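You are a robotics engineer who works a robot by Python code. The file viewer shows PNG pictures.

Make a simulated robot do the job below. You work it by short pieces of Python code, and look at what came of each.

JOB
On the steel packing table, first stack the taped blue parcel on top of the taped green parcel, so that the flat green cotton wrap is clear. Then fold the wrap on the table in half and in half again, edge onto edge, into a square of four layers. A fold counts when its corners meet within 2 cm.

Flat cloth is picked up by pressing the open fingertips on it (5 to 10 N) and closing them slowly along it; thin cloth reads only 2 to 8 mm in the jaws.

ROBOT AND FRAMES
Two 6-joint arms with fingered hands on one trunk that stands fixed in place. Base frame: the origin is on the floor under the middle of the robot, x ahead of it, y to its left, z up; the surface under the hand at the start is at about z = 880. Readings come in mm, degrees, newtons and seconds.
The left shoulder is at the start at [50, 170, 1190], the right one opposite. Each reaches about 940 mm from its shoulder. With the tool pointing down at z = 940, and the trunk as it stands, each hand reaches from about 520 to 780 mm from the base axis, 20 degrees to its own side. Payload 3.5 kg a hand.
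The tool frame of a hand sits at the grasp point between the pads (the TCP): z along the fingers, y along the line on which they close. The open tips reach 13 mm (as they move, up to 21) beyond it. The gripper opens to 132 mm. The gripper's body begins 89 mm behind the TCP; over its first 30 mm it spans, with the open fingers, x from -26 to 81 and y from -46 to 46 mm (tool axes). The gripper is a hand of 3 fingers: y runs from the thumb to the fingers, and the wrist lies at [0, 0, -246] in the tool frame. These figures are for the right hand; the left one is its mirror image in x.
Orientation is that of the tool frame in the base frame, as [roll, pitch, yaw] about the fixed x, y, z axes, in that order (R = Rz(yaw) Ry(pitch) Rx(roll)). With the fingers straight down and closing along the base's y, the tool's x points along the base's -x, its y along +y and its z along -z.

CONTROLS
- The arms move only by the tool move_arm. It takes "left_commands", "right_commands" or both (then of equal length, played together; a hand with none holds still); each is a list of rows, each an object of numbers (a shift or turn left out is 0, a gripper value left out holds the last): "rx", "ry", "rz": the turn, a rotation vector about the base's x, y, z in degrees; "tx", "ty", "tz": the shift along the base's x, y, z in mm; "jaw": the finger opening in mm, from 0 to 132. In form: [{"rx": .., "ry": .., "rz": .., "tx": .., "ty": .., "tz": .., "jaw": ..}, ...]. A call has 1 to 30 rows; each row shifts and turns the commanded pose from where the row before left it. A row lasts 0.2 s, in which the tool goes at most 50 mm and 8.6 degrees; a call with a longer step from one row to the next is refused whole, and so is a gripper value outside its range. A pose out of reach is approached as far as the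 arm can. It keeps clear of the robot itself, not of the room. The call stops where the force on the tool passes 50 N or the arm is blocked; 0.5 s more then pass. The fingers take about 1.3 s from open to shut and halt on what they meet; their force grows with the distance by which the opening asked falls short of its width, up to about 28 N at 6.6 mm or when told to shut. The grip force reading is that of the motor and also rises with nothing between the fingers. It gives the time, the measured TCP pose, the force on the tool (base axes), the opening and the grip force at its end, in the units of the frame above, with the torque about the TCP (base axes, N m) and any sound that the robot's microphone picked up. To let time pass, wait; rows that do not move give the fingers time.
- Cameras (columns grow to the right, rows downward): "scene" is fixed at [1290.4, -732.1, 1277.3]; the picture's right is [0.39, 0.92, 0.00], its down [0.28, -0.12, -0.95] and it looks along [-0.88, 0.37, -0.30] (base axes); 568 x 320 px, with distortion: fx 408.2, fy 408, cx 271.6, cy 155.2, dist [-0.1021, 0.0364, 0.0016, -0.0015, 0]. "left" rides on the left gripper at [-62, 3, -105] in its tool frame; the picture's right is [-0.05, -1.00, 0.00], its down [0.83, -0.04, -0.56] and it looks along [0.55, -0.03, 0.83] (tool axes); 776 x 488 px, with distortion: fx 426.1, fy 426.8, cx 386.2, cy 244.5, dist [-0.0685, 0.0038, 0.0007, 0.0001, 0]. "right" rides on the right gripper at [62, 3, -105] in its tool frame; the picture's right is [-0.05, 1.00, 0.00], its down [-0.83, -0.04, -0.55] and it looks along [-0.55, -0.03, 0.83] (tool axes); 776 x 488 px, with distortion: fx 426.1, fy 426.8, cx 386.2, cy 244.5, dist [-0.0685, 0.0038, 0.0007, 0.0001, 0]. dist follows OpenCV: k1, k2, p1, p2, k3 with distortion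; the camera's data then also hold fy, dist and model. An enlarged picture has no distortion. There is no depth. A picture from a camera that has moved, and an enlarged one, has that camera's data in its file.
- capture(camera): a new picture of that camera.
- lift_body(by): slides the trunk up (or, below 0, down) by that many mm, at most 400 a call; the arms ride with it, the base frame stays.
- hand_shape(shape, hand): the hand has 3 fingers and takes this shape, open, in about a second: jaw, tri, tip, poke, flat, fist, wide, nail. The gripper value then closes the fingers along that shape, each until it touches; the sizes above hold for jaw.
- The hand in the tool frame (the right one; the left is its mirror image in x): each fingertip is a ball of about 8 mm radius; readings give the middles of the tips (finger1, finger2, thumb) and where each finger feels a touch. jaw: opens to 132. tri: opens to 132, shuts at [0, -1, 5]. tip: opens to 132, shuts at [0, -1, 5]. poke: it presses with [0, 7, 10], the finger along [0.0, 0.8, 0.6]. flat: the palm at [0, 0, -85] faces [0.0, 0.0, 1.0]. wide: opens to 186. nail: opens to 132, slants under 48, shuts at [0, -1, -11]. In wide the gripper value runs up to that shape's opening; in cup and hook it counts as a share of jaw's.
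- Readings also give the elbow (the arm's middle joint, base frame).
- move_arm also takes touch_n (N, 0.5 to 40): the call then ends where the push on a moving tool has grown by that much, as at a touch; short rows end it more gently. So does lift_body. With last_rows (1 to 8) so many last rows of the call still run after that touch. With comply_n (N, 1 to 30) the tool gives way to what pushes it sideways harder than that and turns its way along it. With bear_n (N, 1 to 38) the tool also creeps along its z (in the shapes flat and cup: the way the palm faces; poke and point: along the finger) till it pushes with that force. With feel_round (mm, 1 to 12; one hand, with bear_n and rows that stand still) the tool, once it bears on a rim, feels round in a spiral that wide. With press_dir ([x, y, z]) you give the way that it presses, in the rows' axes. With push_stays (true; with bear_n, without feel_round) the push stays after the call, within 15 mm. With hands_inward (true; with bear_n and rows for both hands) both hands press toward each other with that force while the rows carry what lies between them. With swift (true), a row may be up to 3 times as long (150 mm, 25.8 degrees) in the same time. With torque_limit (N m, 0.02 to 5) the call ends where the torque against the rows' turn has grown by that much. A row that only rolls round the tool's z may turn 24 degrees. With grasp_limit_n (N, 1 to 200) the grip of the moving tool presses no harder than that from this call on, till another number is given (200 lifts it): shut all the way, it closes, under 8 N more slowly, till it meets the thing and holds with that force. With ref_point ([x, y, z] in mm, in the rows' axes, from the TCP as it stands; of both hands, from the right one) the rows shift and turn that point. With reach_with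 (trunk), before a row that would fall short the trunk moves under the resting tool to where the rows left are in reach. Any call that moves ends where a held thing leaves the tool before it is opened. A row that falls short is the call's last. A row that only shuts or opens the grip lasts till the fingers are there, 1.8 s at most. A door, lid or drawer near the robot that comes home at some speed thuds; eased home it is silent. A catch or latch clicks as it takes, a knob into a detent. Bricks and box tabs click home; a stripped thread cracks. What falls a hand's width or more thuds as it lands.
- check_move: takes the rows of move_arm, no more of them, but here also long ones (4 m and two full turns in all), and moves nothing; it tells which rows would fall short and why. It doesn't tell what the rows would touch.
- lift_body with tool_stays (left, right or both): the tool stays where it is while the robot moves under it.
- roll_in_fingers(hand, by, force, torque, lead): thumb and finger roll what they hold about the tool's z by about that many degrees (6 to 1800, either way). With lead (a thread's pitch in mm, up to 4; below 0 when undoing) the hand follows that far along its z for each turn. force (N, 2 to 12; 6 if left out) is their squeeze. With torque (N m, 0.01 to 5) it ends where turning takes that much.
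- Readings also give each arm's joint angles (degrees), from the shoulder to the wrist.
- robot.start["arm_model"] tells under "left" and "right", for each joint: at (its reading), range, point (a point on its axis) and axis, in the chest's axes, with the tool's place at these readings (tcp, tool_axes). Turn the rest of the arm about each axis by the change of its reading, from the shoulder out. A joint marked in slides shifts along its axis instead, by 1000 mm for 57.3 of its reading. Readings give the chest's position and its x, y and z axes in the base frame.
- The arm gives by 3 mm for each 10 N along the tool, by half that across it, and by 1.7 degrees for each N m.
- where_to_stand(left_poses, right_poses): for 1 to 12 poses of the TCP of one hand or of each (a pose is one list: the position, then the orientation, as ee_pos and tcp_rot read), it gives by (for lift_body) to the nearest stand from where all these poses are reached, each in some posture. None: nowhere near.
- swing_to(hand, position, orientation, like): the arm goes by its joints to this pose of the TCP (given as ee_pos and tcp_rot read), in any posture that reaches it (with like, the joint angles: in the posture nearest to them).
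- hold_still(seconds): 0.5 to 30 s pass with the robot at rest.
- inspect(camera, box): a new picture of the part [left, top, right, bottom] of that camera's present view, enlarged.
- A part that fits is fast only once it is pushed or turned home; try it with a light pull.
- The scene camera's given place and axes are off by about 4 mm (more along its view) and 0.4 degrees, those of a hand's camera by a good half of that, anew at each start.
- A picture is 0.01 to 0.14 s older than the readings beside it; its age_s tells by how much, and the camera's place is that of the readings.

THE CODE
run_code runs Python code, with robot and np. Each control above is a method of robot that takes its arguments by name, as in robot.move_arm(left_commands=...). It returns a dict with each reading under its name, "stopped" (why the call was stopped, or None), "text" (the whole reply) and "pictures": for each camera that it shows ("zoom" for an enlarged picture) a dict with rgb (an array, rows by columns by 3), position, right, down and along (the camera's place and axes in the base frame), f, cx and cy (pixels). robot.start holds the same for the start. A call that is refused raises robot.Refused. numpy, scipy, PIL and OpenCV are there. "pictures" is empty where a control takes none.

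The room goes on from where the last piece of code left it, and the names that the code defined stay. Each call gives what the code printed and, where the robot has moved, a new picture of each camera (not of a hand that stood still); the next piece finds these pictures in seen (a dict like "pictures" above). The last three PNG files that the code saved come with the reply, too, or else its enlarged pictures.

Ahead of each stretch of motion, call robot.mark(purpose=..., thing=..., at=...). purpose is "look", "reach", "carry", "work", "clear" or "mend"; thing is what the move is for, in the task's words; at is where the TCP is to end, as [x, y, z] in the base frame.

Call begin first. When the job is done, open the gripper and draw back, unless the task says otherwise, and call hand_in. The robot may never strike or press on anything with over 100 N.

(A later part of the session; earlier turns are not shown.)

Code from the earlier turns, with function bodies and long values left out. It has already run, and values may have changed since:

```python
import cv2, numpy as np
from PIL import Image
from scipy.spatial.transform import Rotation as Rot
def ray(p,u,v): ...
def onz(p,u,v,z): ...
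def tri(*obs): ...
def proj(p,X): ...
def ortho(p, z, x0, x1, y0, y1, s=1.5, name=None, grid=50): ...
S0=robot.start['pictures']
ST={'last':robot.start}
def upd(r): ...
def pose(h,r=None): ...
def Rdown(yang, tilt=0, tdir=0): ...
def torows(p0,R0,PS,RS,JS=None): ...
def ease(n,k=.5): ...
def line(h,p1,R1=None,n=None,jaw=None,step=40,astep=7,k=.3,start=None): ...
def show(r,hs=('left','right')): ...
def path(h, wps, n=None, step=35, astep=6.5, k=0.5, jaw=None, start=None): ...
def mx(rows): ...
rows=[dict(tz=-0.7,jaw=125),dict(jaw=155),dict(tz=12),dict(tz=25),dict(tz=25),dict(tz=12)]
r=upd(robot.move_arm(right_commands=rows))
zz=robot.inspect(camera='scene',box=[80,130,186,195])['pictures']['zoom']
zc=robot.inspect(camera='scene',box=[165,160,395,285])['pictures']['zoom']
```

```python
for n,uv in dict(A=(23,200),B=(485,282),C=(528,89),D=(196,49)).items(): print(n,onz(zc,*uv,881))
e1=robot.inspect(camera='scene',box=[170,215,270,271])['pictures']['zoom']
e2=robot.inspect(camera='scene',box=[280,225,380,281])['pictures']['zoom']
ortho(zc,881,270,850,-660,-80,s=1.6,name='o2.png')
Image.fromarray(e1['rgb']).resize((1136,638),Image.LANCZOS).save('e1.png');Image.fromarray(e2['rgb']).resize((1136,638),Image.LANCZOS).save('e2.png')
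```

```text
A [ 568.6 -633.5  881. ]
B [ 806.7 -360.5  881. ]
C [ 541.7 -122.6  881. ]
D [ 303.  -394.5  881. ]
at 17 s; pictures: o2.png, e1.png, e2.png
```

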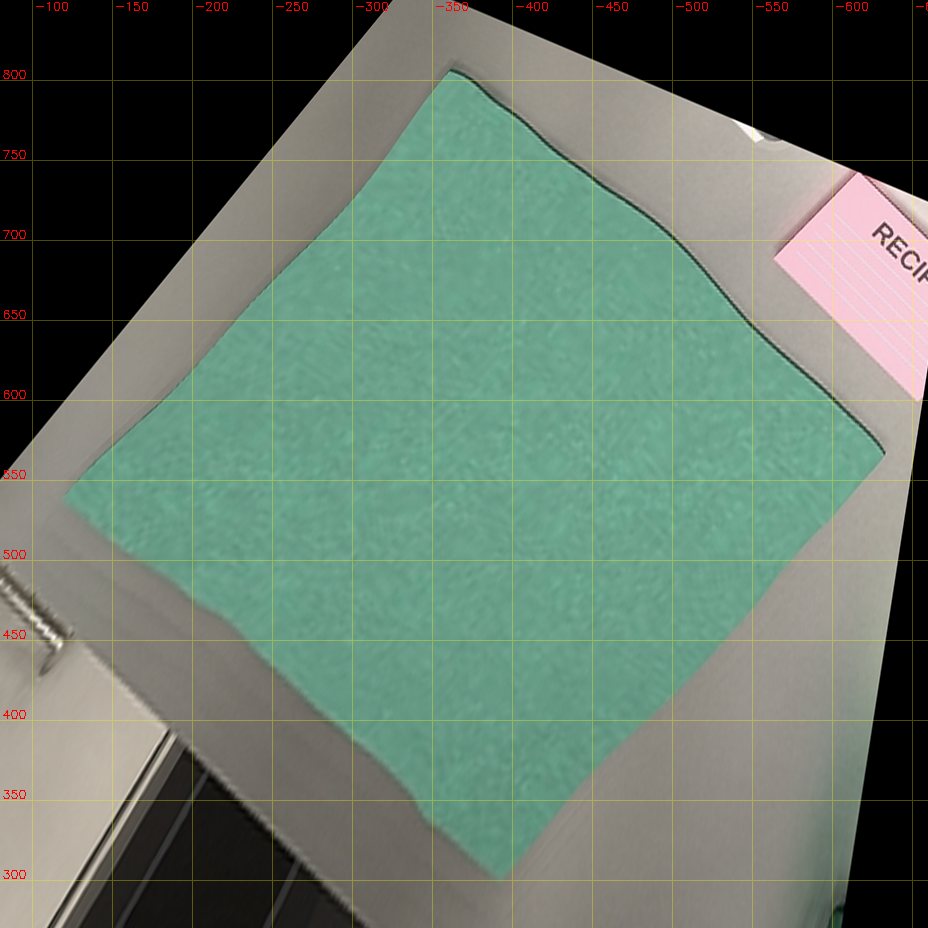

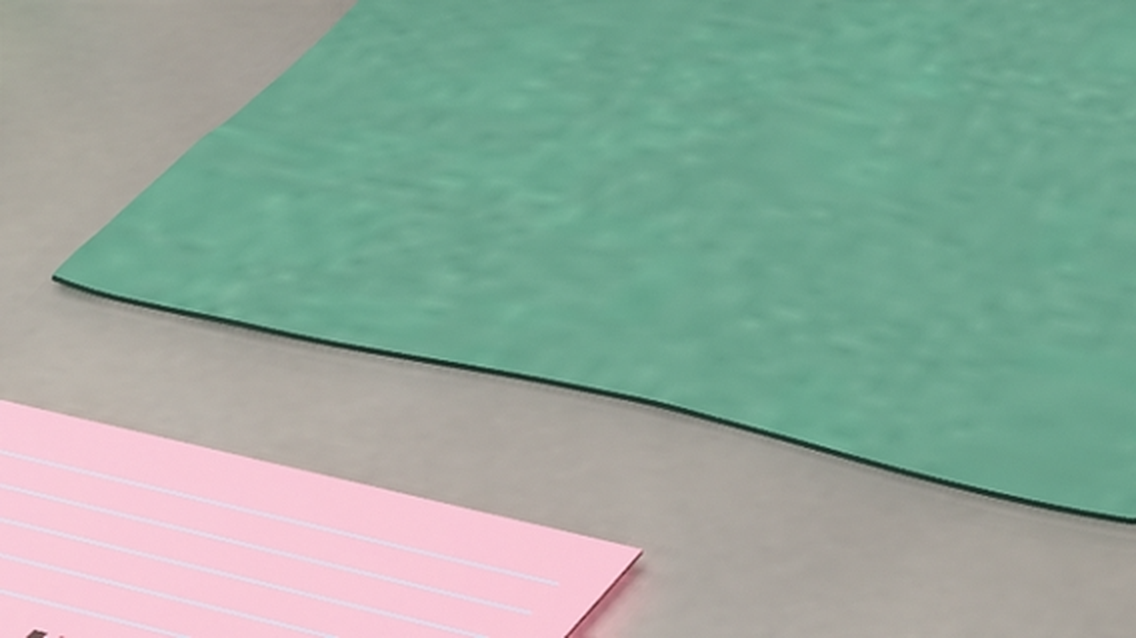

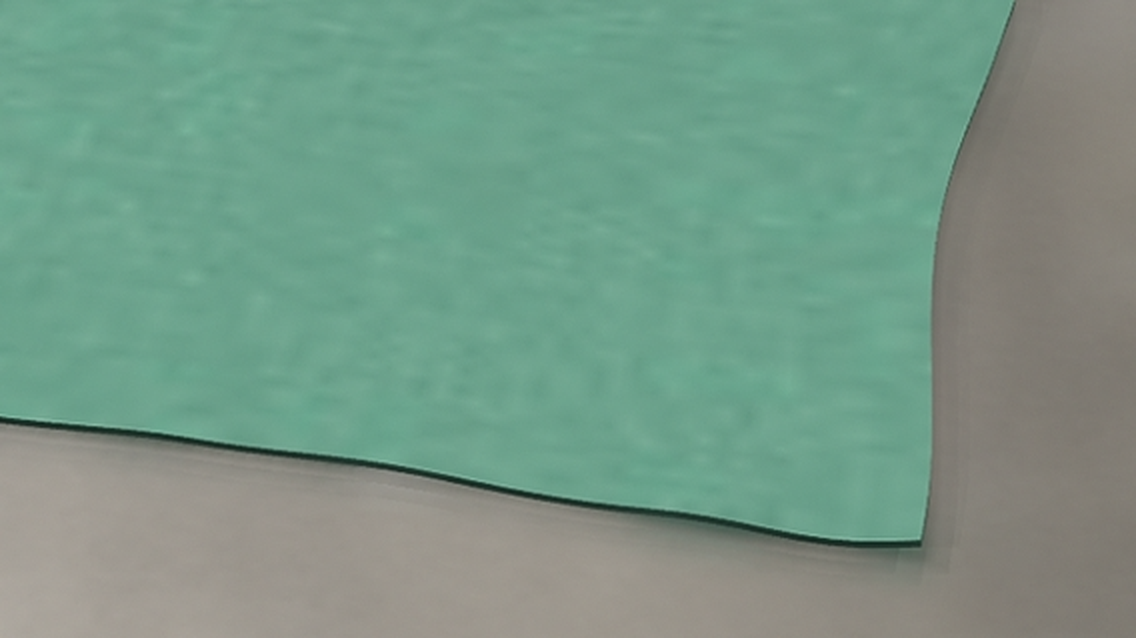

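```python
E1=np.array([0.7443,-0.6678]);E2=np.array([0.6678,0.7443])
AU=np.degrees(np.arctan2(E1[1],E1[0]));AV=AU+90
def uv(p): return np.array([p[0]*E1[0]+p[1]*E1[1],p[0]*E2[0]+p[1]*E2[1]]+list(p[2:]))
def W(u,v,z=None):
    q=u*E1+v*E2
    return q if z is None else np.array([q[0],q[1],z])
cor=dict(A=(573,-626),B=(811,-354),C=(545,-114),D=(307,-389))
for k,p in cor.items(): print(k,uv(p))
print('shoulders',uv((50,169)),uv((50,-171)))
sc=seen['scene']
print('table edge',[uv(onz(S0['left'],u_,v_,880)) for u_,v_ in[(250,48),(500,300),(600,400)]])
for px in [(250,126),(228,110),(395,112)]: print('platform',uv(onz(sc,*px,1005)),onz(sc,*px,1005))
def chk(h,p,R):
    p0,R0=pose(h);rows=line(h,p,R,n=1)
    t=robot.check_move(**{h+'_commands':rows})['text'];return t.split('\n')[:3]
for dz in (90,110,130):
  for t in (56,59,62):
    p=W(824,254,889+dz)
    td=np.degrees(np.arctan2(p[1]-169,p[0]-50))
    print(dz,t,chk('left',p,Rdown(AV,t,AU))[0])
```

```text
A [844.5 -83.3]
B [840.  278.1]
C [481.8 279.1]
D [488.3 -84.5]
shoulders [-75.6 159.2] [151.4 -93.9]
table edge [array([431.7, 511.7, 880. ]), array([413.4, 172.3, 880. ]), array([402.8, -70.3, 880. ])]
platform [ 398.3 -108.7 1005. ] [ 223.9 -346.9 1005. ]
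platform [ 206.2 -266.1 1005. ] [ -24.3 -335.8 1005. ]
platform [  48.1  275.7 1005. ] [ 219.9  173.1 1005. ]
90 56 left hand would fall short: row 1 (row 1: joint 3 at its end (1 is at the shoulder); short by 16.0 mm and 3.0 degrees; no clear posture reaches the last pose from here; with reach_with the robot looks for a place from which the rows are in reach)
90 59 left hand would fall short: row 1 (row 1: joint 3 at its end (1 is at the shoulder); short by 6.0 mm and 1.0 degrees; the last pose is in reach with the trunk moved by -50.0 mm; with reach_with the robot looks for a place from which the rows are in reach)
90 62 every row is in reach
110 56 left hand would fall short: row 1 (row 1: joint 3 at its end (1 is at the shoulder); short by 13.0 mm and 2.0 degrees; no clear posture reaches the last pose from here; with reach_with the robot looks for a place from which the rows are in reach)
110 59 every row is in reach
110 62 every row is in reach
130 56 left hand would fall short: row 1 (row 1: joint 3 at its end (1 is at the shoulder); short by 12.0 mm and 2.0 degrees; no clear posture reaches the last pose from here; with reach_with the robot looks for a place from which the rows are in reach)
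130 59 every row is in reach
130 62 every row is in reach
at 17 s; pictures: scene
```

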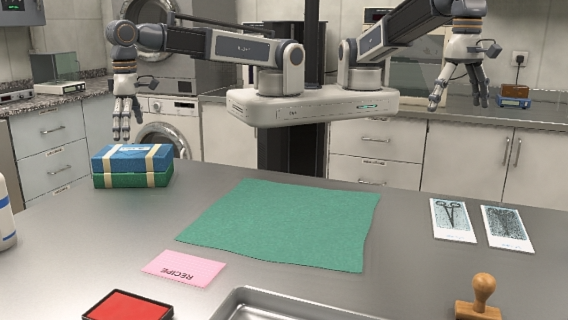

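```python
robot.mark(purpose='reach',thing='far corners of the green cotton wrap',at=list(map(float,W(826,-58,892))))
r=upd(robot.hand_shape(shape='tip',hand='right'))
r=upd(robot.hand_shape(shape='tip',hand='left'));show(r)
zl=robot.capture(camera='left');zr=robot.capture(camera='right')
```

```text
t 18.6 stopped None
left ee_pos=[656.7, -13.0, 1123.0] tcp_rot=[179.9, -0.2, 180.0] wrist_force=[-1.0, -0.7, 0.3] opening=131.8 finger_force=0.1 fingertips=[[-12.1, 74.3, 5.0], [11.9, 74.0, 5.0], [0.6, -75.1, 5.1]] joint angles=[-16.7, 105.9, 0.0, 13.7, 0.0, -105.9, 106.7]
right ee_pos=[200.3, -660.8, 1020.1] tcp_rot=[-179.7, -0.4, 69.4] wrist_force=[1.2, 0.9, 0.4] opening=131.9 finger_force=0.0 fingertips=[[11.8, 73.5, 5.2], [-11.9, 73.7, 5.0], [-0.3, -74.7, 4.9]] joint angles=[73.2, 98.7, 0.0, 5.7, 0.2, -99.1, -52.6]
at 19 s; pictures: scene, right
```

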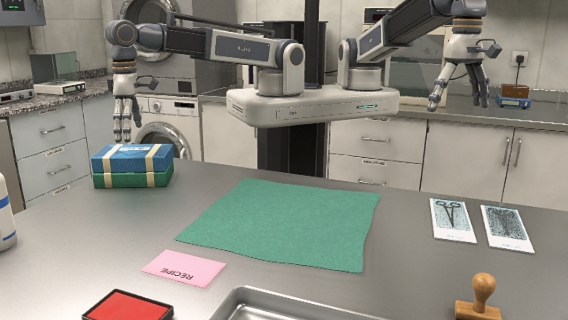

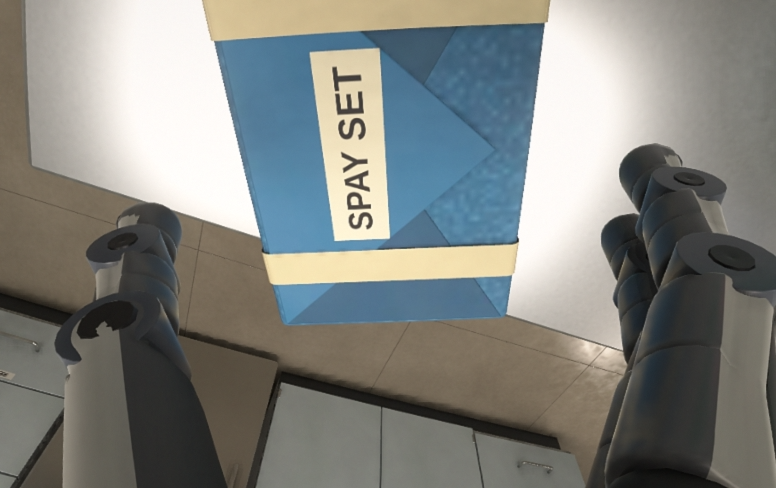

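```python
RL1=Rdown(AV,61,AU);RR1=Rdown(AV,0,AU)
n=16
js=list(np.linspace(125,40,n))
L=path('left',[(W(816,244,1040),RL1)],n=n,jaw=js,k=.6)
Rr=path('right',[(W(827,-49.5,1042),RR1)],n=n,jaw=js,k=.6)
print(mx(L),mx(Rr));t=robot.check_move(left_commands=L,right_commands=Rr)['text'];print(t)
if t.startswith('every row'):
    r=upd(robot.move_arm(left_commands=L,right_commands=Rr));show(r)
    if not r['stopped']:
        r=upd(robot.lift_body(by=-110));show(r);print(r['chest position'])
```

```text
(16, np.float64(31.532243654309926), np.float64(6.100240861948406)) (16, np.float64(32.53057373644138), np.float64(5.738436447899341))
every row is in reach
left fingertips at the last pose, as now bent (base frame): [[828.0, -314.0, 1049.0], [819.0, -307.0, 1028.0], [724.0, -421.0, 1039.0]]
right fingertips at the last pose, as now bent (base frame): [[622.0, -526.0, 1037.0], [640.0, -542.0, 1037.0], [531.0, -645.0, 1036.0]]
t 23.0 stopped None
left ee_pos=[772.4, -363.3, 1042.2] tcp_rot=[-179.7, 61.0, 138.4] wrist_force=[-0.1, -0.5, 0.2] opening=39.5 finger_force=0.0 fingertips=[[-11.7, 28.2, 5.1], [11.7, 28.0, 5.1], [0.4, -29.6, 4.2]] joint angles=[-34.7, 87.7, 0.0, 15.0, 13.9, -27.5, 74.3]
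right ee_pos=[580.7, -590.7, 1039.0] tcp_rot=[-180.0, 0.0, 138.3] wrist_force=[0.1, -0.2, -0.1] opening=39.7 finger_force=0.0 fingertips=[[11.5, 28.0, 5.2], [-12.3, 28.7, 5.4], [0.0, -30.4, 3.5]] joint angles=[38.4, 98.2, 0.0, 15.0, 0.0, -98.2, -86.6]
left joints allow a turn about the tool's z of [240.0, -100.0]
right joints allow a turn about the tool's z of [260.0, -80.0]
t 24.8 stopped None
left ee_pos=[770.7, -362.6, 931.5] tcp_rot=[-179.7, 61.0, 138.4] wrist_force=[-0.6, 0.0, 0.1] opening=39.6 finger_force=0.0 fingertips=[[-11.7, 28.2, 5.1], [11.7, 28.0, 5.1], [0.4, -29.6, 4.2]] joint angles=[-34.7, 87.6, 0.0, 15.0, 13.9, -27.4, 74.3]
right ee_pos=[580.2, -591.0, 929.4] tcp_rot=[-180.0, 0.0, 138.3] wrist_force=[-0.1, -0.4, -0.7] opening=39.7 finger_force=0.0 fingertips=[[11.5, 28.0, 5.2], [-12.3, 28.7, 5.4], [0.0, -30.4, 3.5]] joint angles=[38.4, 98.1, 0.0, 15.0, 0.0, -98.1, -86.6]
[1.7, -0.4, 1080.6]
at 25 s; pictures: scene, right, left
```

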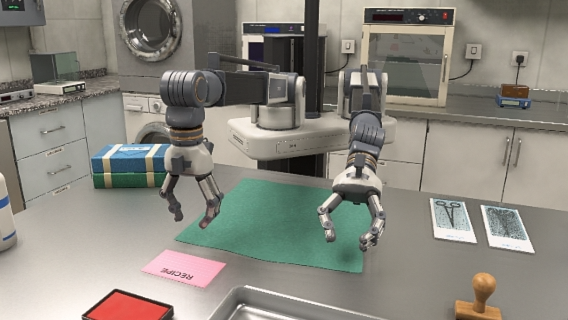

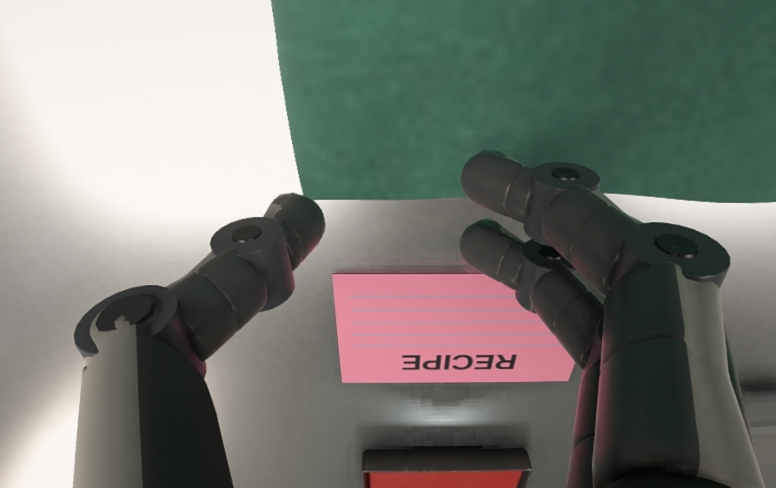

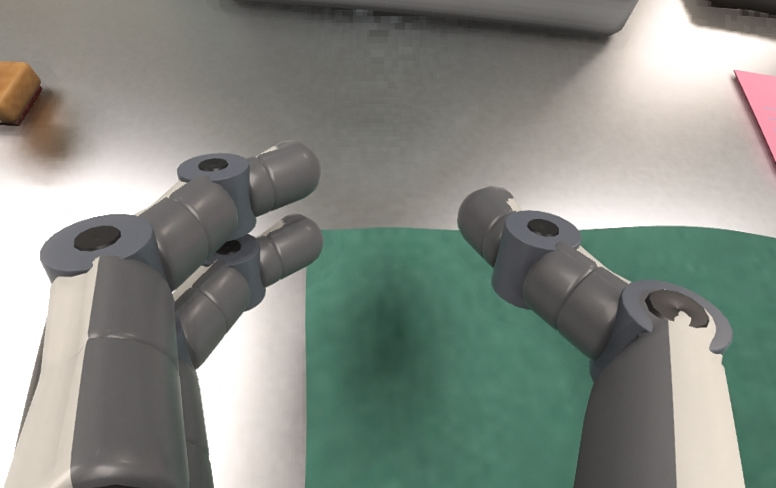

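```python
P2=dict(seen)
def orthouv(p,z,u0,u1,v0,v1,s=2,name=None,grid=20,pts=()):
    q=dict(p);M=np.array([[E1[0],E1[1],0],[E2[0],E2[1],0],[0,0,1]])
    for k in('position','right','down','along'): q[k]=M@np.array(p[k])
    im=ortho(q,z,u0,u1,v0,v1,s,None,grid)
    for (u_,v_) in pts: cv2.circle(im,(int((v1-v_)*s),int((u1-u_)*s)),3,(255,0,0),-1)
    if name: Image.fromarray(im).save(name)
    return im
def tips(h,r=None):
    r=r or ST['last'];p,R=pose(h,r)
    return np.array([uv(p+R.apply(t)) for t in r[h+'_fingertips']])
print(tips('left'));print(tips('right'))
print('B',uv(onz(P2['left'],306,230,881)),'edge',uv(onz(P2['left'],400,229,881)),uv(onz(P2['left'],660,226,881)),'side',uv(onz(P2['left'],306,300,881)),uv(onz(P2['left'],306,480,881)))
print('A',uv(onz(P2['right'],303,199,881)),'edge',uv(onz(P2['right'],400,199,881)),uv(onz(P2['right'],770,203,881)),'side',uv(onz(P2['right'],290,150,881)),uv(onz(P2['right'],271,2,881)))
a1=robot.inspect(camera='scene',box=[140,160,260,250])
a2=robot.inspect(camera='scene',box=[295,185,415,275])
```

```text
[[825.9 273.  939.2]
 [814.5 272.8 918.7]
 [819.3 215.2 929.2]]
[[814.9 -24.5 924.2]
 [838.7 -23.7 924. ]
 [826.6 -82.8 925.9]]
B [841.3 277.6 881. ] edge [843.9 238.3 881. ] [852.  120.2 881. ] side [810.7 274.2 881. ] [748.9 267.8 881. ]
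A [842.9 -85.4 881. ] edge [844.9 -46.2 881. ] [853.2 112.5 881. ] side [822.  -87.1 881. ] [771.8 -85.  881. ]
at 25 s; pictures: 047_zoom.png, 048_zoom.png
```

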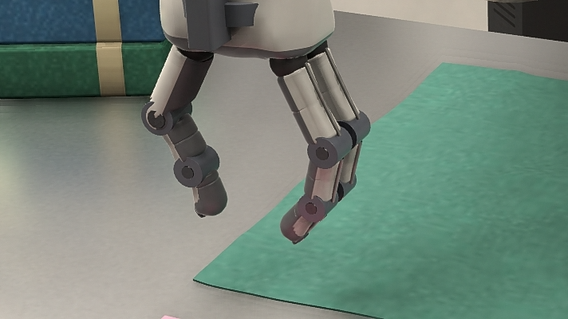

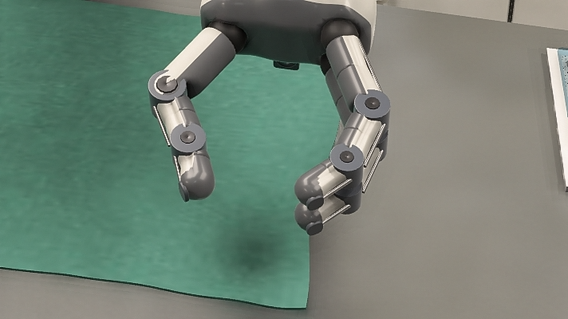

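```python
from scipy.optimize import brentq
def thumbT(w): return np.array([0.3,-(w/2+9.8),4.2])
def fingT(w,sx=1): return np.array([11.7*sx,w/2+8.2,5.1])
def leftpose(w,tu,tv,tz,tilt=61):
    R0=Rdown(AV,tilt,AU)
    f=lambda ph:(R0*Rot.from_euler('z',ph,degrees=True)).apply(fingT(w)-thumbT(w))[2]+1.0
    ph=brentq(f,-50,50);R=R0*Rot.from_euler('z',ph,degrees=True)
    return W(tu,tv,tz)-R.apply(thumbT(w)),R,ph
for w in (40,20,10,4): 
    p,R,ph=leftpose(w,824,211,890);print(w,uv(p),ph,uv(p+R.apply(fingT(w))),uv(p+R.apply(fingT(w,-1))))
p,R,ph=leftpose(40,824,211,895)
L=line('left',p,R,n=4,k=.7);Rr=line('right',W(827,-51.5,899),RR1,n=4,k=.7)
t=robot.check_move(left_commands=L+[dict(tz=-8)],right_commands=Rr+[dict(tz=-8)])['text'];print(t)
if t.startswith('every row'):
    r=upd(robot.move_arm(left_commands=L,right_commands=Rr));show(r)
    print(tips('left'));print(tips('right'))
```

```text
40 [823.1 240.2 897. ] 10.495123632208884 [824.4 270.1 889. ] [835.6 265.8 909.1]
20 [823. 230. 897.] 15.768454497704951 [824.4 250.7 889. ] [835.3 244.3 908.7]
10 [823.  224.7 896.9] 20.931830217654227 [824.4 241.2 889. ] [835.  232.9 908.1]
4 [822.9 221.5 896.8] 25.901950925866494 [824.4 235.8 889. ] [834.6 225.5 907.4]
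every row is in reach
left fingertips at the last pose, as now bent (base frame): [[800.0, -361.0, 906.0], [795.0, -350.0, 886.0], [756.0, -393.0, 887.0]]
right fingertips at the last pose, as now bent (base frame): [[591.0, -561.0, 886.0], [609.0, -577.0, 887.0], [561.0, -612.0, 887.0]]
t 26.1 stopped None
left ee_pos=[775.5, -372.1, 901.9] tcp_rot=[162.2, 59.4, 117.3] wrist_force=[-0.3, 0.6, 0.4] opening=39.6 finger_force=0.1 fingertips=[[-11.7, 28.2, 5.1], [11.7, 28.0, 5.1], [0.4, -29.6, 4.2]] joint angles=[-35.1, 85.1, 0.0, 15.6, 14.9, -24.9, 62.7]
right ee_pos=[581.2, -589.8, 899.3] tcp_rot=[-180.0, 0.0, 138.3] wrist_force=[0.4, -0.2, -0.4] opening=39.7 finger_force=0.0 fingertips=[[11.5, 28.0, 5.2], [-12.3, 28.7, 5.4], [0.0, -30.4, 3.5]] joint angles=[38.3, 95.6, 0.0, 14.9, 0.0, -95.5, -86.5]
left joints allow a turn about the tool's z of [230.0, -110.0]
right joints allow a turn about the tool's z of [250.0, -80.0]
[[838.3 266.5 913.9]
 [827.2 270.6 893.7]
 [826.4 211.9 894.9]]
[[814.9 -22.9 894.1]
 [838.7 -22.1 893.9]
 [826.6 -81.3 895.8]]
at 26 s; pictures: scene, right, left
```

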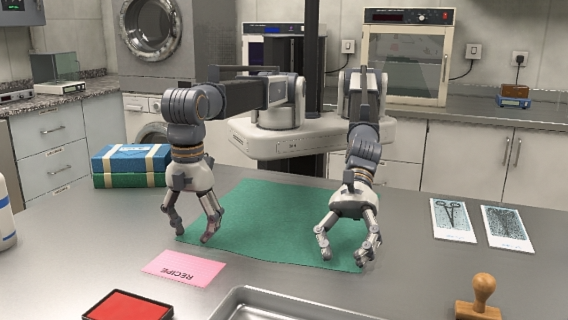

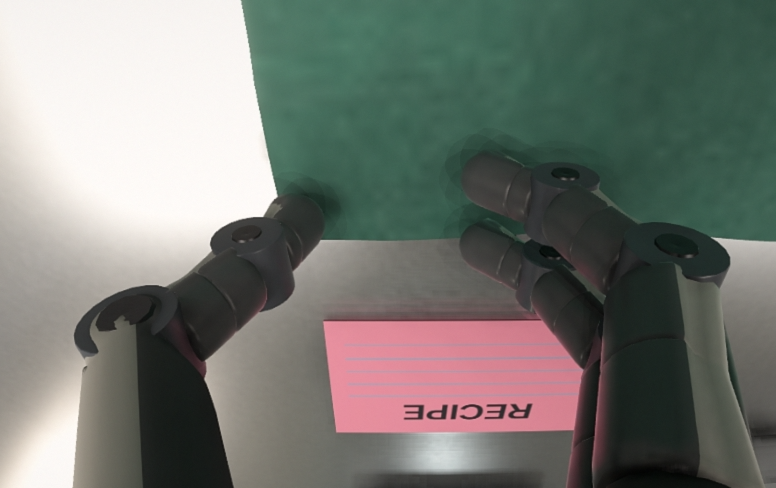

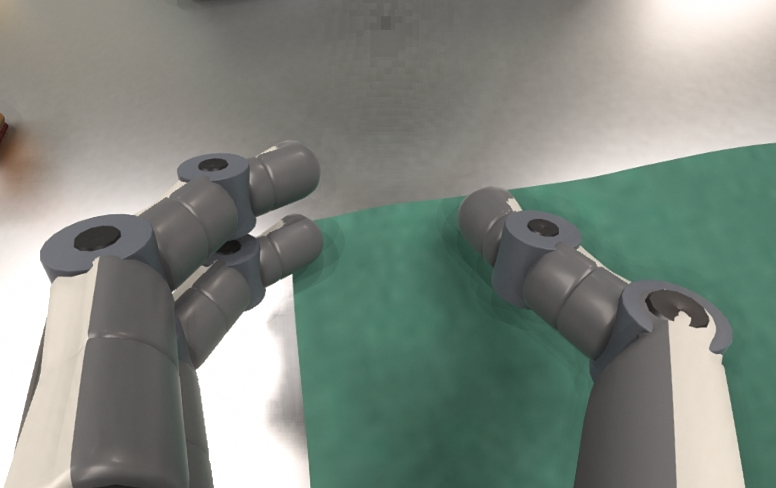

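```python
robot.mark(purpose='work',thing='green cotton wrap: pinch up the far corners',at=list(map(float,W(827,-35,894))))
L=[dict(tz=-2.5),dict(tz=-1.5),dict(),dict(),dict()];Rr=[dict(tz=-2.5),dict(tz=-1.5),dict(),dict(),dict()]
try:
    r=upd(robot.move_arm(left_commands=L,right_commands=Rr,bear_n=7,press_dir=[0,0,-1]));show(r)
    print(tips('left'));print(tips('right'));print(r['left_moment'],r['right_moment'])
except robot.Refused as e: print('refused',e)
```

```text
t 27.6 stopped None
left ee_pos=[773.6, -372.1, 896.3] tcp_rot=[161.2, 59.7, 116.5] wrist_force=[0.8, -1.2, 9.3] opening=40.5 finger_force=0.0 fingertips=[[-11.7, 28.2, 5.1], [11.7, 28.0, 5.1], [0.4, -29.6, 4.2]] joint angles=[-35.2, 84.5, 0.0, 15.6, 14.7, -23.9, 62.6]
right ee_pos=[580.9, -590.4, 894.9] tcp_rot=[-179.9, 0.2, 138.2] wrist_force=[1.8, 0.0, 8.5] opening=39.8 finger_force=0.0 fingertips=[[11.5, 28.0, 5.2], [-12.3, 28.7, 5.4], [-0.1, -29.2, 4.0]] joint angles=[38.4, 95.1, 0.0, 14.8, 0.0, -94.9, -86.6]
left_mean force [0.48, -1.37, 8.17]
left_touch [None, [16.3, 26.8, 14.4], [4.9, -31.9, 14.0]]
right_mean force [1.3, -0.34, 8.63]
left joints allow a turn about the tool's z of [230.0, -110.0]
right joints allow a turn about the tool's z of [250.0, -80.0]
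[[836.8 265.2 908.6]
 [825.8 269.3 888.3]
 [825.1 210.6 889.1]]
[[815.1 -23.5 889.6]
 [838.9 -22.8 889.5]
 [826.8 -80.7 891. ]]
[-0.03, -0.07, 0.01] [0.07, -0.09, 0.0]
at 28 s; pictures: scene, right, left
```

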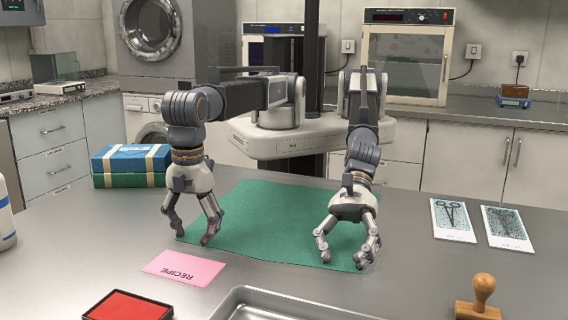

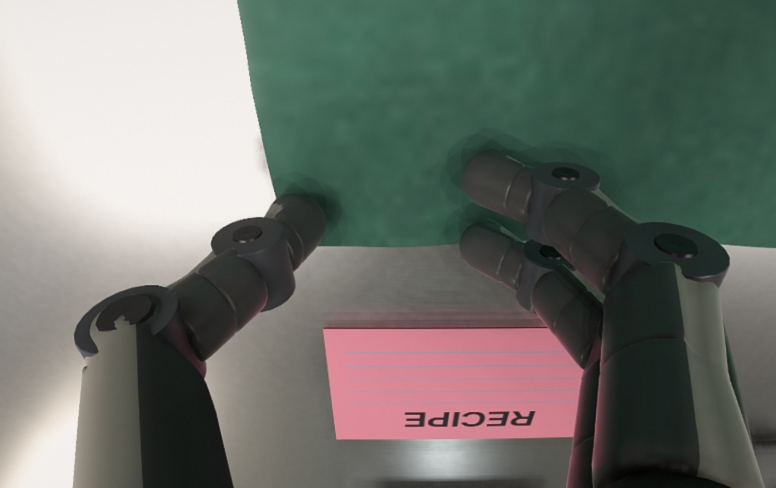

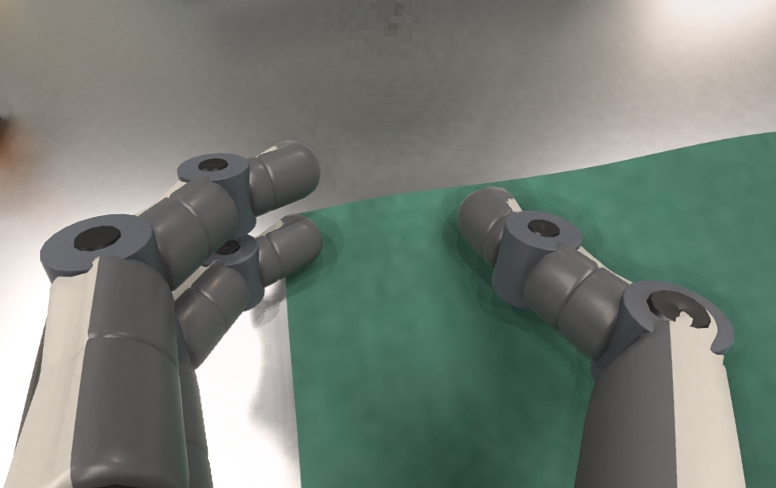

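```python
def closerows(ws,w0):
    p0,R0,_=leftpose(w0,824,211,890);ps=[leftpose(w,824,211,890) for w in ws]
    L=torows(p0,R0,[q[0] for q in ps],[q[1] for q in ps],ws)
    Rr=[];pw=w0
    for w in ws:
        d=E2*(pw-w)/2;Rr.append(dict(tx=float(d[0]),ty=float(d[1]),jaw=w));pw=w
    return L,Rr
L,Rr=closerows([36,32,28,24,20],40)
r=upd(robot.move_arm(left_commands=L,right_commands=Rr,bear_n=7,press_dir=[0,0,-1],grasp_limit_n=200));show(r)
print(tips('left'));print(tips('right'));print(r['left_moment'],r['right_moment'])
```

```text
t 28.6 stopped stopped in row 3 (left hand): the held thing left the tool; the commanded pose is now the measured one
left ee_pos=[772.8, -373.1, 897.4] tcp_rot=[158.6, 59.0, 113.8] wrist_force=[-0.6, 0.3, 1.5] opening=26.8 finger_force=0.0 fingertips=[[-12.1, 19.7, 5.3], [12.7, 24.4, 6.0], [0.1, -21.3, 3.6]] joint angles=[-35.4, 84.6, 0.0, 15.5, 13.7, -23.9, 62.1]
right ee_pos=[582.7, -587.9, 891.1] tcp_rot=[180.0, 0.2, 138.2] wrist_force=[-0.3, 0.8, 0.8] opening=13.3 finger_force=23.4 fingertips=[[12.0, 7.9, 2.6], [-11.7, 8.1, 1.3], [0.0, -4.3, -1.8]] joint angles=[38.2, 95.0, 0.0, 14.8, 0.1, -94.7, -86.3]
left_touch [None, [15.7, 23.1, 14.6], None]
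left joints allow a turn about the tool's z of [230.0, -110.0]
right joints allow a turn about the tool's z of [250.0, -80.0]
stopped in row 3 (left hand) the held thing left the tool; the commanded pose is now the measured one
[[836.6 255.1 908.9]
 [826.  264.9 888.2]
 [825.4 217.6 891.6]]
[[814.3 -40.6 888.5]
 [838.  -40.3 889.8]
 [826.3 -52.7 892.9]]
[0.02, -0.06, -0.02] [-0.01, 0.01, 0.02]
at 29 s; pictures: scene, right, left
```

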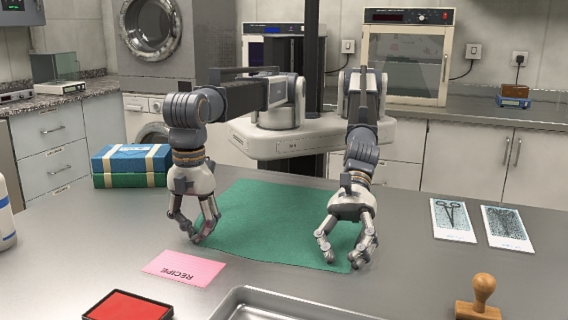

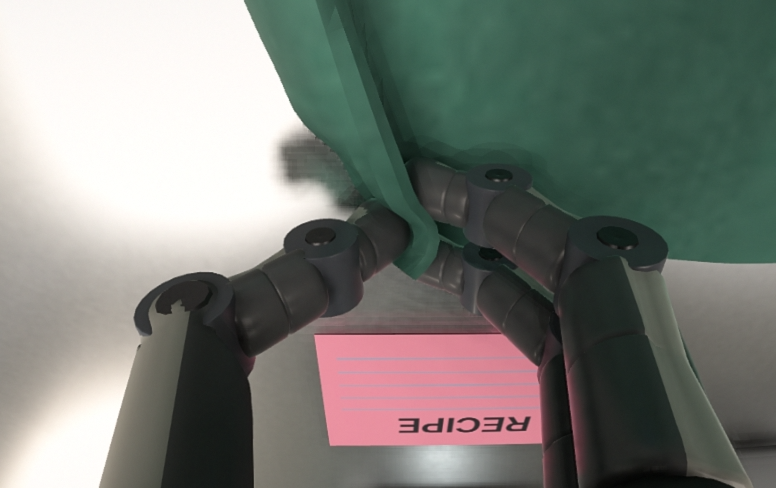

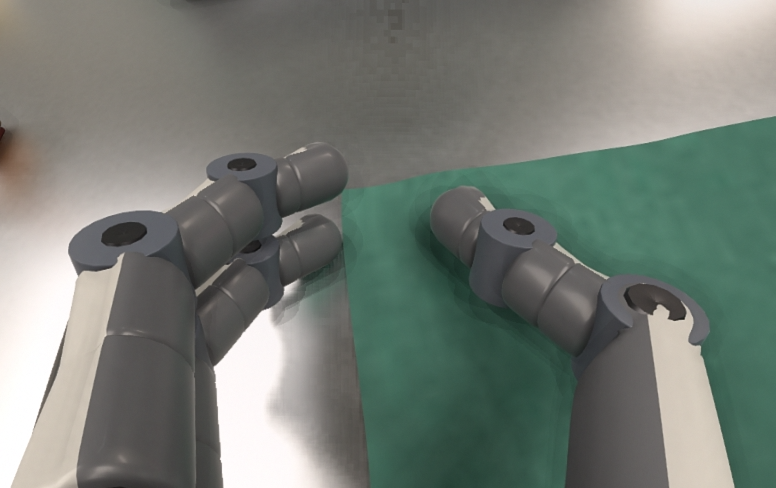

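```python
P3=dict(seen)
zl=robot.inspect(camera='left',box=[240,110,540,300])['pictures']['zoom']
a2=robot.inspect(camera='scene',box=[300,220,396,280])['pictures']['zoom']
a1=robot.inspect(camera='scene',box=[160,195,266,260])['pictures']['zoom']
pl=P3['left']
print('B',uv(onz(pl,342,190,881)),'edge',uv(onz(pl,440,177,881)),uv(onz(pl,770,117,881)),'side',uv(onz(pl,352,320,881)),uv(onz(pl,371,486,881)))
print(r['text'])
```

```text
B [849.4 254.4 881. ] edge [848.8 220.2 881. ] [855.3 104.1 881. ] side [802.3 252.7 881. ] [758.1 249.6 881. ]
t: 28.6
left_ee_pos: [772.8, -373.1, 897.4]
left_tcp_rot: [158.6, 59.0, 113.8]
left_wrist_force: [-0.6, 0.3, 1.5]
left_moment: [0.02, -0.06, -0.02]
left_opening: 26.8
left_finger_force: 0.0
left_shape: tip
left_fingertips: [[-12.1, 19.7, 5.3], [12.7, 24.4, 6.0], [0.1, -21.3, 3.6]]
left_touch: [-, [15.7, 23.1, 14.6], -]
left_joint angles: [-35.4, 84.6, 0.0, 15.5, 13.7, -23.9, 62.1]
left_elbow: [529.6, -172.3, 1025.3]
right_ee_pos: [582.7, -587.9, 891.1]
right_tcp_rot: [180.0, 0.2, 138.2]
right_wrist_force: [-0.3, 0.8, 0.8]
right_moment: [-0.01, 0.01, 0.02]
right_opening: 13.3
right_finger_force: 23.4
right_shape: tip
right_fingertips: [[12.0, 7.9, 2.6], [-11.7, 8.1, 1.3], [0.0, -4.3, -1.8]]
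right_joint angles: [38.2, 95.0, 0.0, 14.8, 0.1, -94.7, -86.3]
right_elbow: [504.4, -528.5, 1130.9]
left joints allow a turn about the tool's z of: [230.0, -110.0]
right joints allow a turn about the tool's z of: [250.0, -80.0]
trunk travel left (down, up): [-566.0, 144.0]
chest position: [0.7, -1.1, 1081.2]
chest axes: [[1.0, -0.0001, -0.0008], [0.0001, 1.0, 0.001], [0.0008, -0.001, 1.0]]
stopped in row 3 (left hand): the held thing left the tool; the commanded pose is now the measured one
at 29 s; pictures: 056_zoom.png, 057_zoom.png, 058_zoom.png
```

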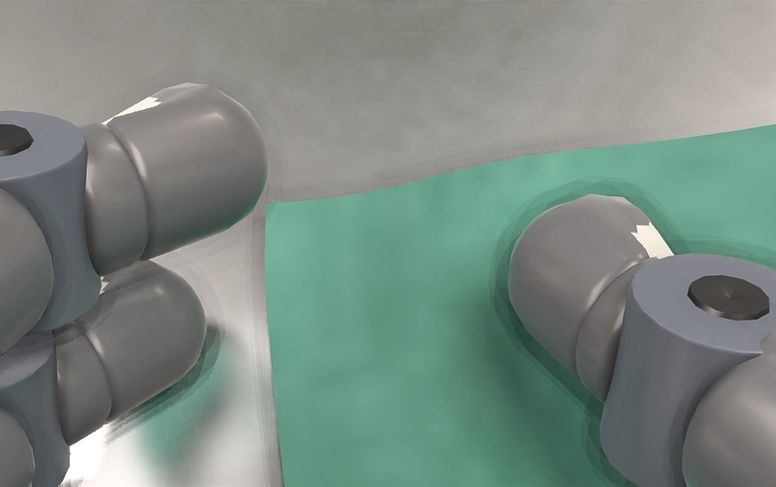

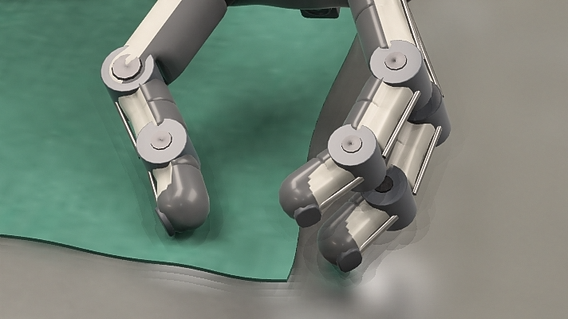

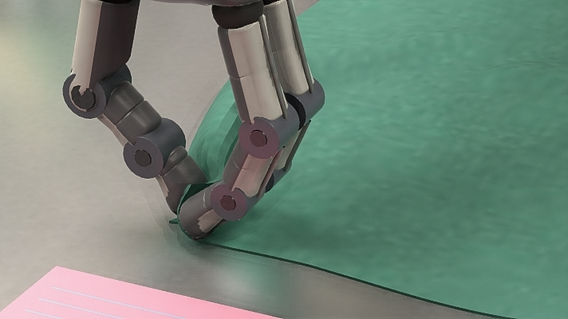

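```python
robot.mark(purpose='mend',thing='far left corner of the green cotton wrap',at=list(map(float,leftpose(40,828,187,890)[0])))
pa,Ra,_=leftpose(34,826,210,897);pb,Rb_,_=leftpose(40,828,190,897);pc,Rc,_=leftpose(40,828,187,892.5)
p0,R0=pose('left')
L=torows(p0,R0,[pa,pb,pc,pc],[Ra,Rb_,Rc,Rc],[33,40,40,40])
print(robot.check_move(left_commands=L)['text'].split('\n')[0])
r=upd(robot.move_arm(left_commands=L));show(r,['left']);print(tips('left'))
r=upd(robot.move_arm(left_commands=[dict(tz=-2),dict(),dict(),dict()],bear_n=6,press_dir=[0,0,-1]));show(r)
print(tips('left'));print(r['left_moment'])
```

```text
every row is in reach
t 30.4 stopped None
left ee_pos=[760.6, -392.2, 898.6] tcp_rot=[162.1, 59.3, 117.3] wrist_force=[-0.1, 0.2, 0.1] opening=39.6 finger_force=0.1 fingertips=[[-11.9, 27.7, 4.4], [12.0, 27.7, 6.0], [0.1, -29.5, 3.8]] joint angles=[-37.2, 84.9, 0.0, 15.7, 10.5, -24.2, 67.7]
left joints allow a turn about the tool's z of [240.0, -100.0]
[[840.1 241.1 911. ]
 [830.1 245.4 889.7]
 [828.6 187.  892. ]]
t 31.4 stopped None
left ee_pos=[760.7, -392.0, 896.2] tcp_rot=[161.5, 59.6, 117.0] wrist_force=[0.2, -1.8, 6.8] opening=40.1 finger_force=0.1 fingertips=[[-11.9, 27.7, 4.4], [12.0, 27.7, 6.0], [0.1, -29.5, 3.8]] joint angles=[-37.2, 84.5, 0.0, 15.6, 10.6, -23.6, 67.5]
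right ee_pos=[583.4, -588.5, 893.6] tcp_rot=[180.0, 0.3, 138.2] wrist_force=[-0.8, 0.0, 4.4] opening=6.9 finger_force=0.3 fingertips=[[12.2, 9.2, 3.9], [-12.2, 9.6, 4.2], [0.0, -10.4, 3.6]] joint angles=[38.1, 95.1, 0.0, 14.8, 0.1, -94.8, -86.3]
left_mean force [-0.05, -1.25, 7.04]
left_touch [None, [15.4, 28.0, 13.8], [5.0, -32.0, 14.3]]
right_mean force [0.14, 0.0, 4.37]
left joints allow a turn about the tool's z of [240.0, -100.0]
[[839.8 241.3 908.8]
 [829.9 245.7 887.4]
 [828.7 187.2 889.6]]
[-0.02, -0.04, 0.03]
at 31 s; pictures: scene, right, left
```

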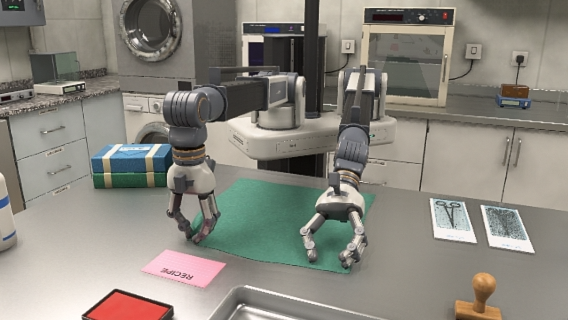

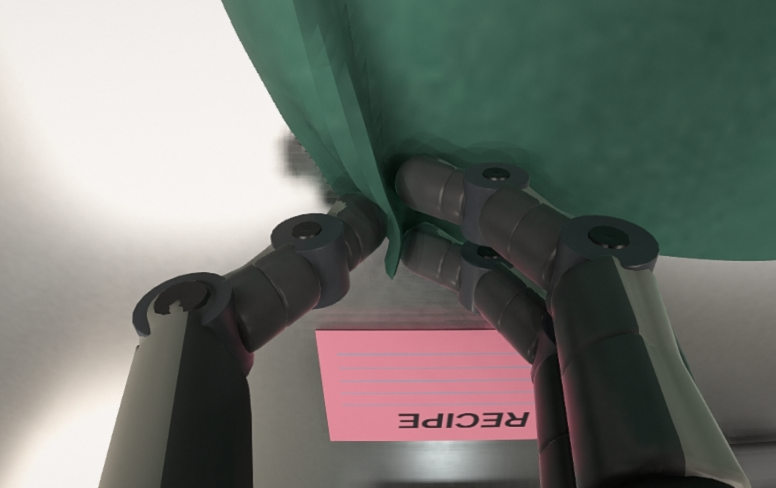

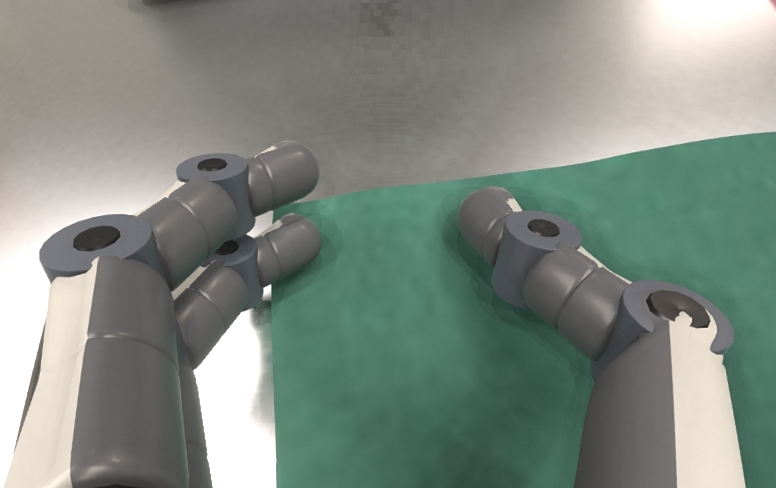

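```python
robot.mark(purpose='work',thing='green cotton wrap: pinch up the far corners',at=list(map(float,leftpose(4,828,187,890)[0])))
ws=[36.5,33,29.5,26,22.5,19,15.5,12,8,4]
L,_=closerows(ws,40)
L[-1]['jaw']=0
L+= [dict(jaw=0),dict()]
Rr=[dict(jaw=0)]+[dict() for _ in L[1:]]
r=upd(robot.move_arm(left_commands=L,right_commands=Rr,bear_n=6,press_dir=[0,0,-1]));show(r)
print(tips('left'));print(tips('right'));print(r['left_moment'],r['right_moment'])
```

```text
t 34.2 stopped None
left ee_pos=[749.3, -404.5, 897.8] tcp_rot=[141.8, 52.3, 93.1] wrist_force=[0.8, 2.4, 6.4] opening=4.8 finger_force=27.8 fingertips=[[-12.6, 3.1, 1.4], [12.0, 8.3, 4.1], [-0.7, 0.0, -1.9]] joint angles=[-38.6, 84.6, 0.0, 15.6, 7.5, -23.5, 56.0]
right ee_pos=[582.5, -588.7, 892.7] tcp_rot=[180.0, 0.2, 138.2] wrist_force=[-0.1, 0.6, 6.8] opening=3.5 finger_force=27.9 fingertips=[[12.2, 4.7, 2.4], [-11.6, 5.0, 2.8], [0.4, -4.8, 0.9]] joint angles=[38.2, 94.9, 0.0, 14.8, 0.1, -94.7, -86.3]
left_mean force [-0.16, 1.95, 5.96]
left_touch [None, [15.6, 5.9, 12.8], None]
right_mean force [0.02, 0.42, 5.83]
left joints allow a turn about the tool's z of [230.0, -110.0]
right joints allow a turn about the tool's z of [250.0, -80.0]
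[[835.2 196.7 908.3]
 [828.  212.  889.5]
 [826.5 199.  899.3]]
[[814.5 -44.5 890.3]
 [838.3 -44.2 889.9]
 [826.3 -54.  891.8]]
[0.03, -0.06, 0.02] [0.05, -0.02, -0.01]
at 34 s; pictures: scene, right, left
```

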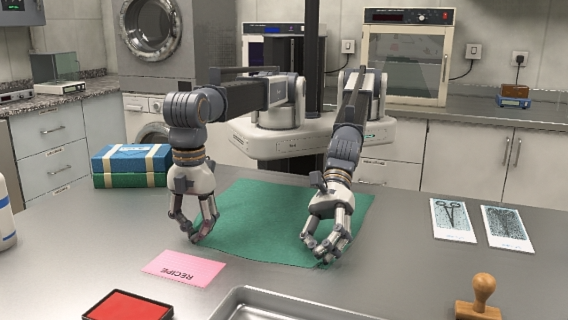

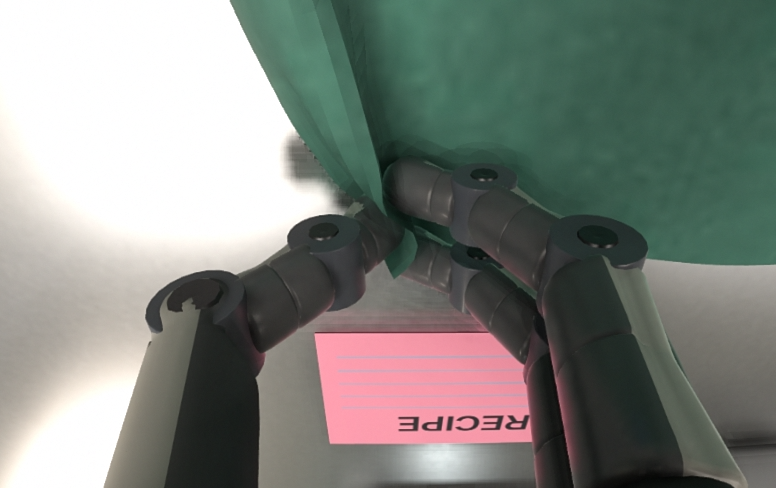

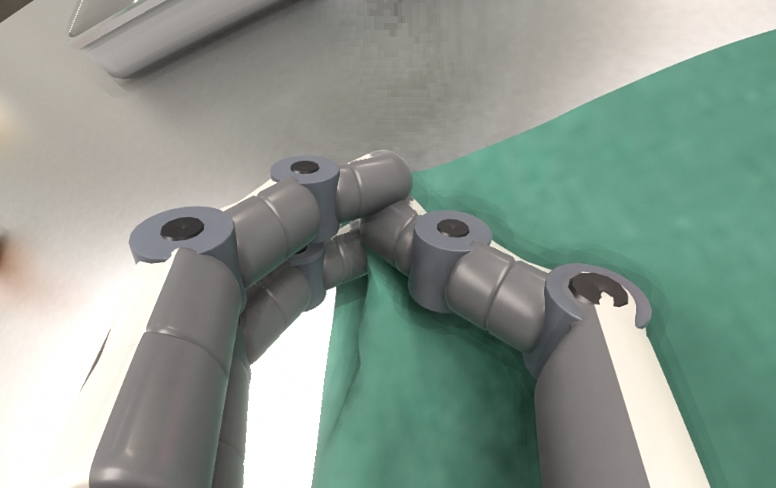

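```python
P4=dict(seen)
zl=robot.inspect(camera='left',box=[240,130,520,330])['pictures']['zoom']
a2=robot.inspect(camera='scene',box=[285,220,381,280])['pictures']['zoom']
zc=robot.inspect(camera='scene',box=[165,160,395,285])['pictures']['zoom']
```

```text
at 34 s; pictures: 065_zoom.png, 066_zoom.png, 067_zoom.png
```

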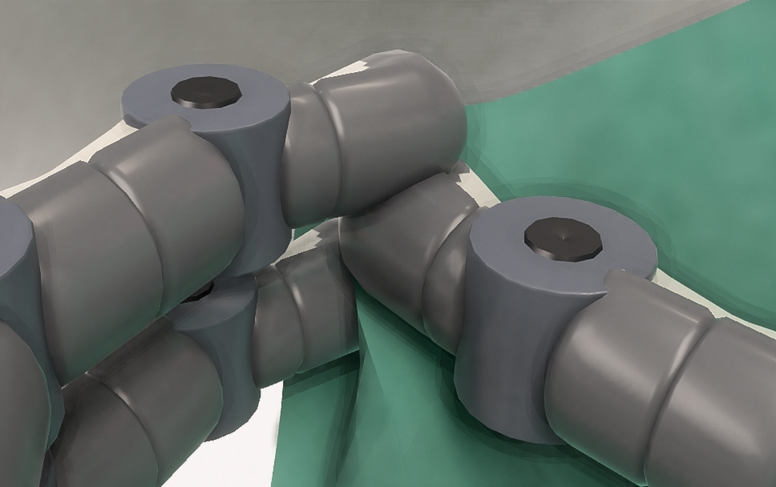

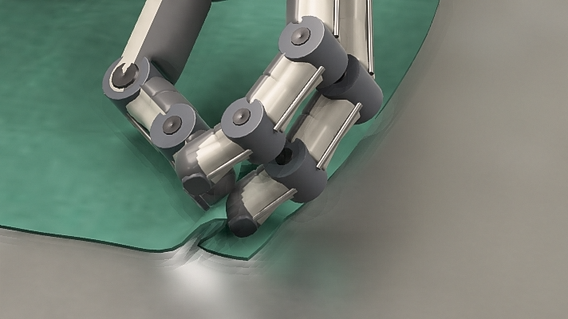

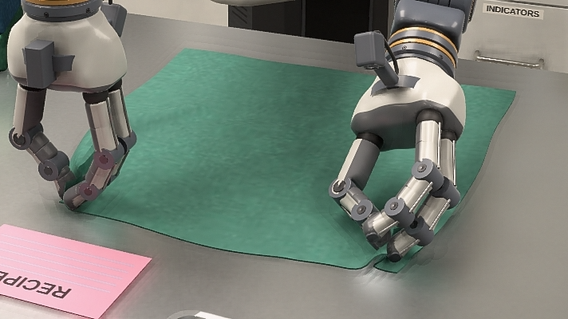

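```python
def sfix(p):
    q=dict(p);q['position']=np.array(p['position'])+np.r_[W(-1.8,7.5),0];return q
zc=sfix(zc)
print('D',uv(onz(zc,185,48,881)),'C',uv(onz(zc,516,91,881)))
orthouv(zc,881,440,900,-160,320,s=2,name='o3.png',grid=20)
def Rv(deg): # turn about the v axis; + leans the fingers further toward +u
    return Rot.from_rotvec(np.r_[E2,0]*np.radians(-deg))
pL0,RL0=pose('left');pR0,RR0=pose('right');uL0=uv(pL0);uR0=uv(pR0);print(uL0,uR0)
print((Rv(10)).apply([0,0,-1])@np.r_[E1,0])
def wpL(du,dz,dt,dv=0): return (W(uL0[0]+du,uL0[1]+dv,uL0[2]+dz),Rv(dt)*RL0)
def wpR(du,dz,dt,dv=0): return (W(uR0[0]+du,uR0[1]+dv,uR0[2]+dz),Rv(dt)*RR0)
L=path('left',[wpL(-6,14,0,-1),wpL(-50,65,0,-2)],n=7);Rr=path('right',[wpR(-6,14,0,1),wpR(-50,65,0,2)],n=7)
t=robot.check_move(left_commands=L,right_commands=Rr)['text'];print(t.split('\n')[0])
if t.startswith('every row'):
    robot.mark(purpose='work',thing='green cotton wrap: first fold, far edge onto near edge',at=list(map(float,W(507,-50,897))))
    r=upd(robot.move_arm(left_commands=L,right_commands=Rr));show(r)
```

```text
D [488.3 -96.8 881. ] C [492.4 267.  881. ]
[827.8 199.3 897.8] [826.7 -49.2 892.7]
0.17363769602461573
every row is in reach
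t 36.4 stopped None
left ee_pos=[709.1, -373.7, 958.4] tcp_rot=[142.1, 52.3, 93.4] wrist_force=[0.2, -0.2, 0.4] opening=1.9 finger_force=12.7 fingertips=[[-11.7, 3.5, 2.8], [12.1, 7.2, 5.2], [0.7, -1.3, 0.1]] joint angles=[-38.6, 89.8, 0.0, 12.5, 6.2, -28.9, 57.4]
right ee_pos=[548.1, -553.8, 954.4] tcp_rot=[180.0, 0.1, 138.2] wrist_force=[-0.3, 0.8, -0.1] opening=3.3 finger_force=27.9 fingertips=[[12.2, 4.7, 2.4], [-11.6, 5.0, 2.8], [0.4, -4.8, 0.9]] joint angles=[37.7, 101.0, 0.0, 12.5, 0.1, -100.8, -85.8]
left joints allow a turn about the tool's z of [230.0, -110.0]
right joints allow a turn about the tool's z of [250.0, -80.0]
at 36 s; pictures: scene, right, left, o3.png
```

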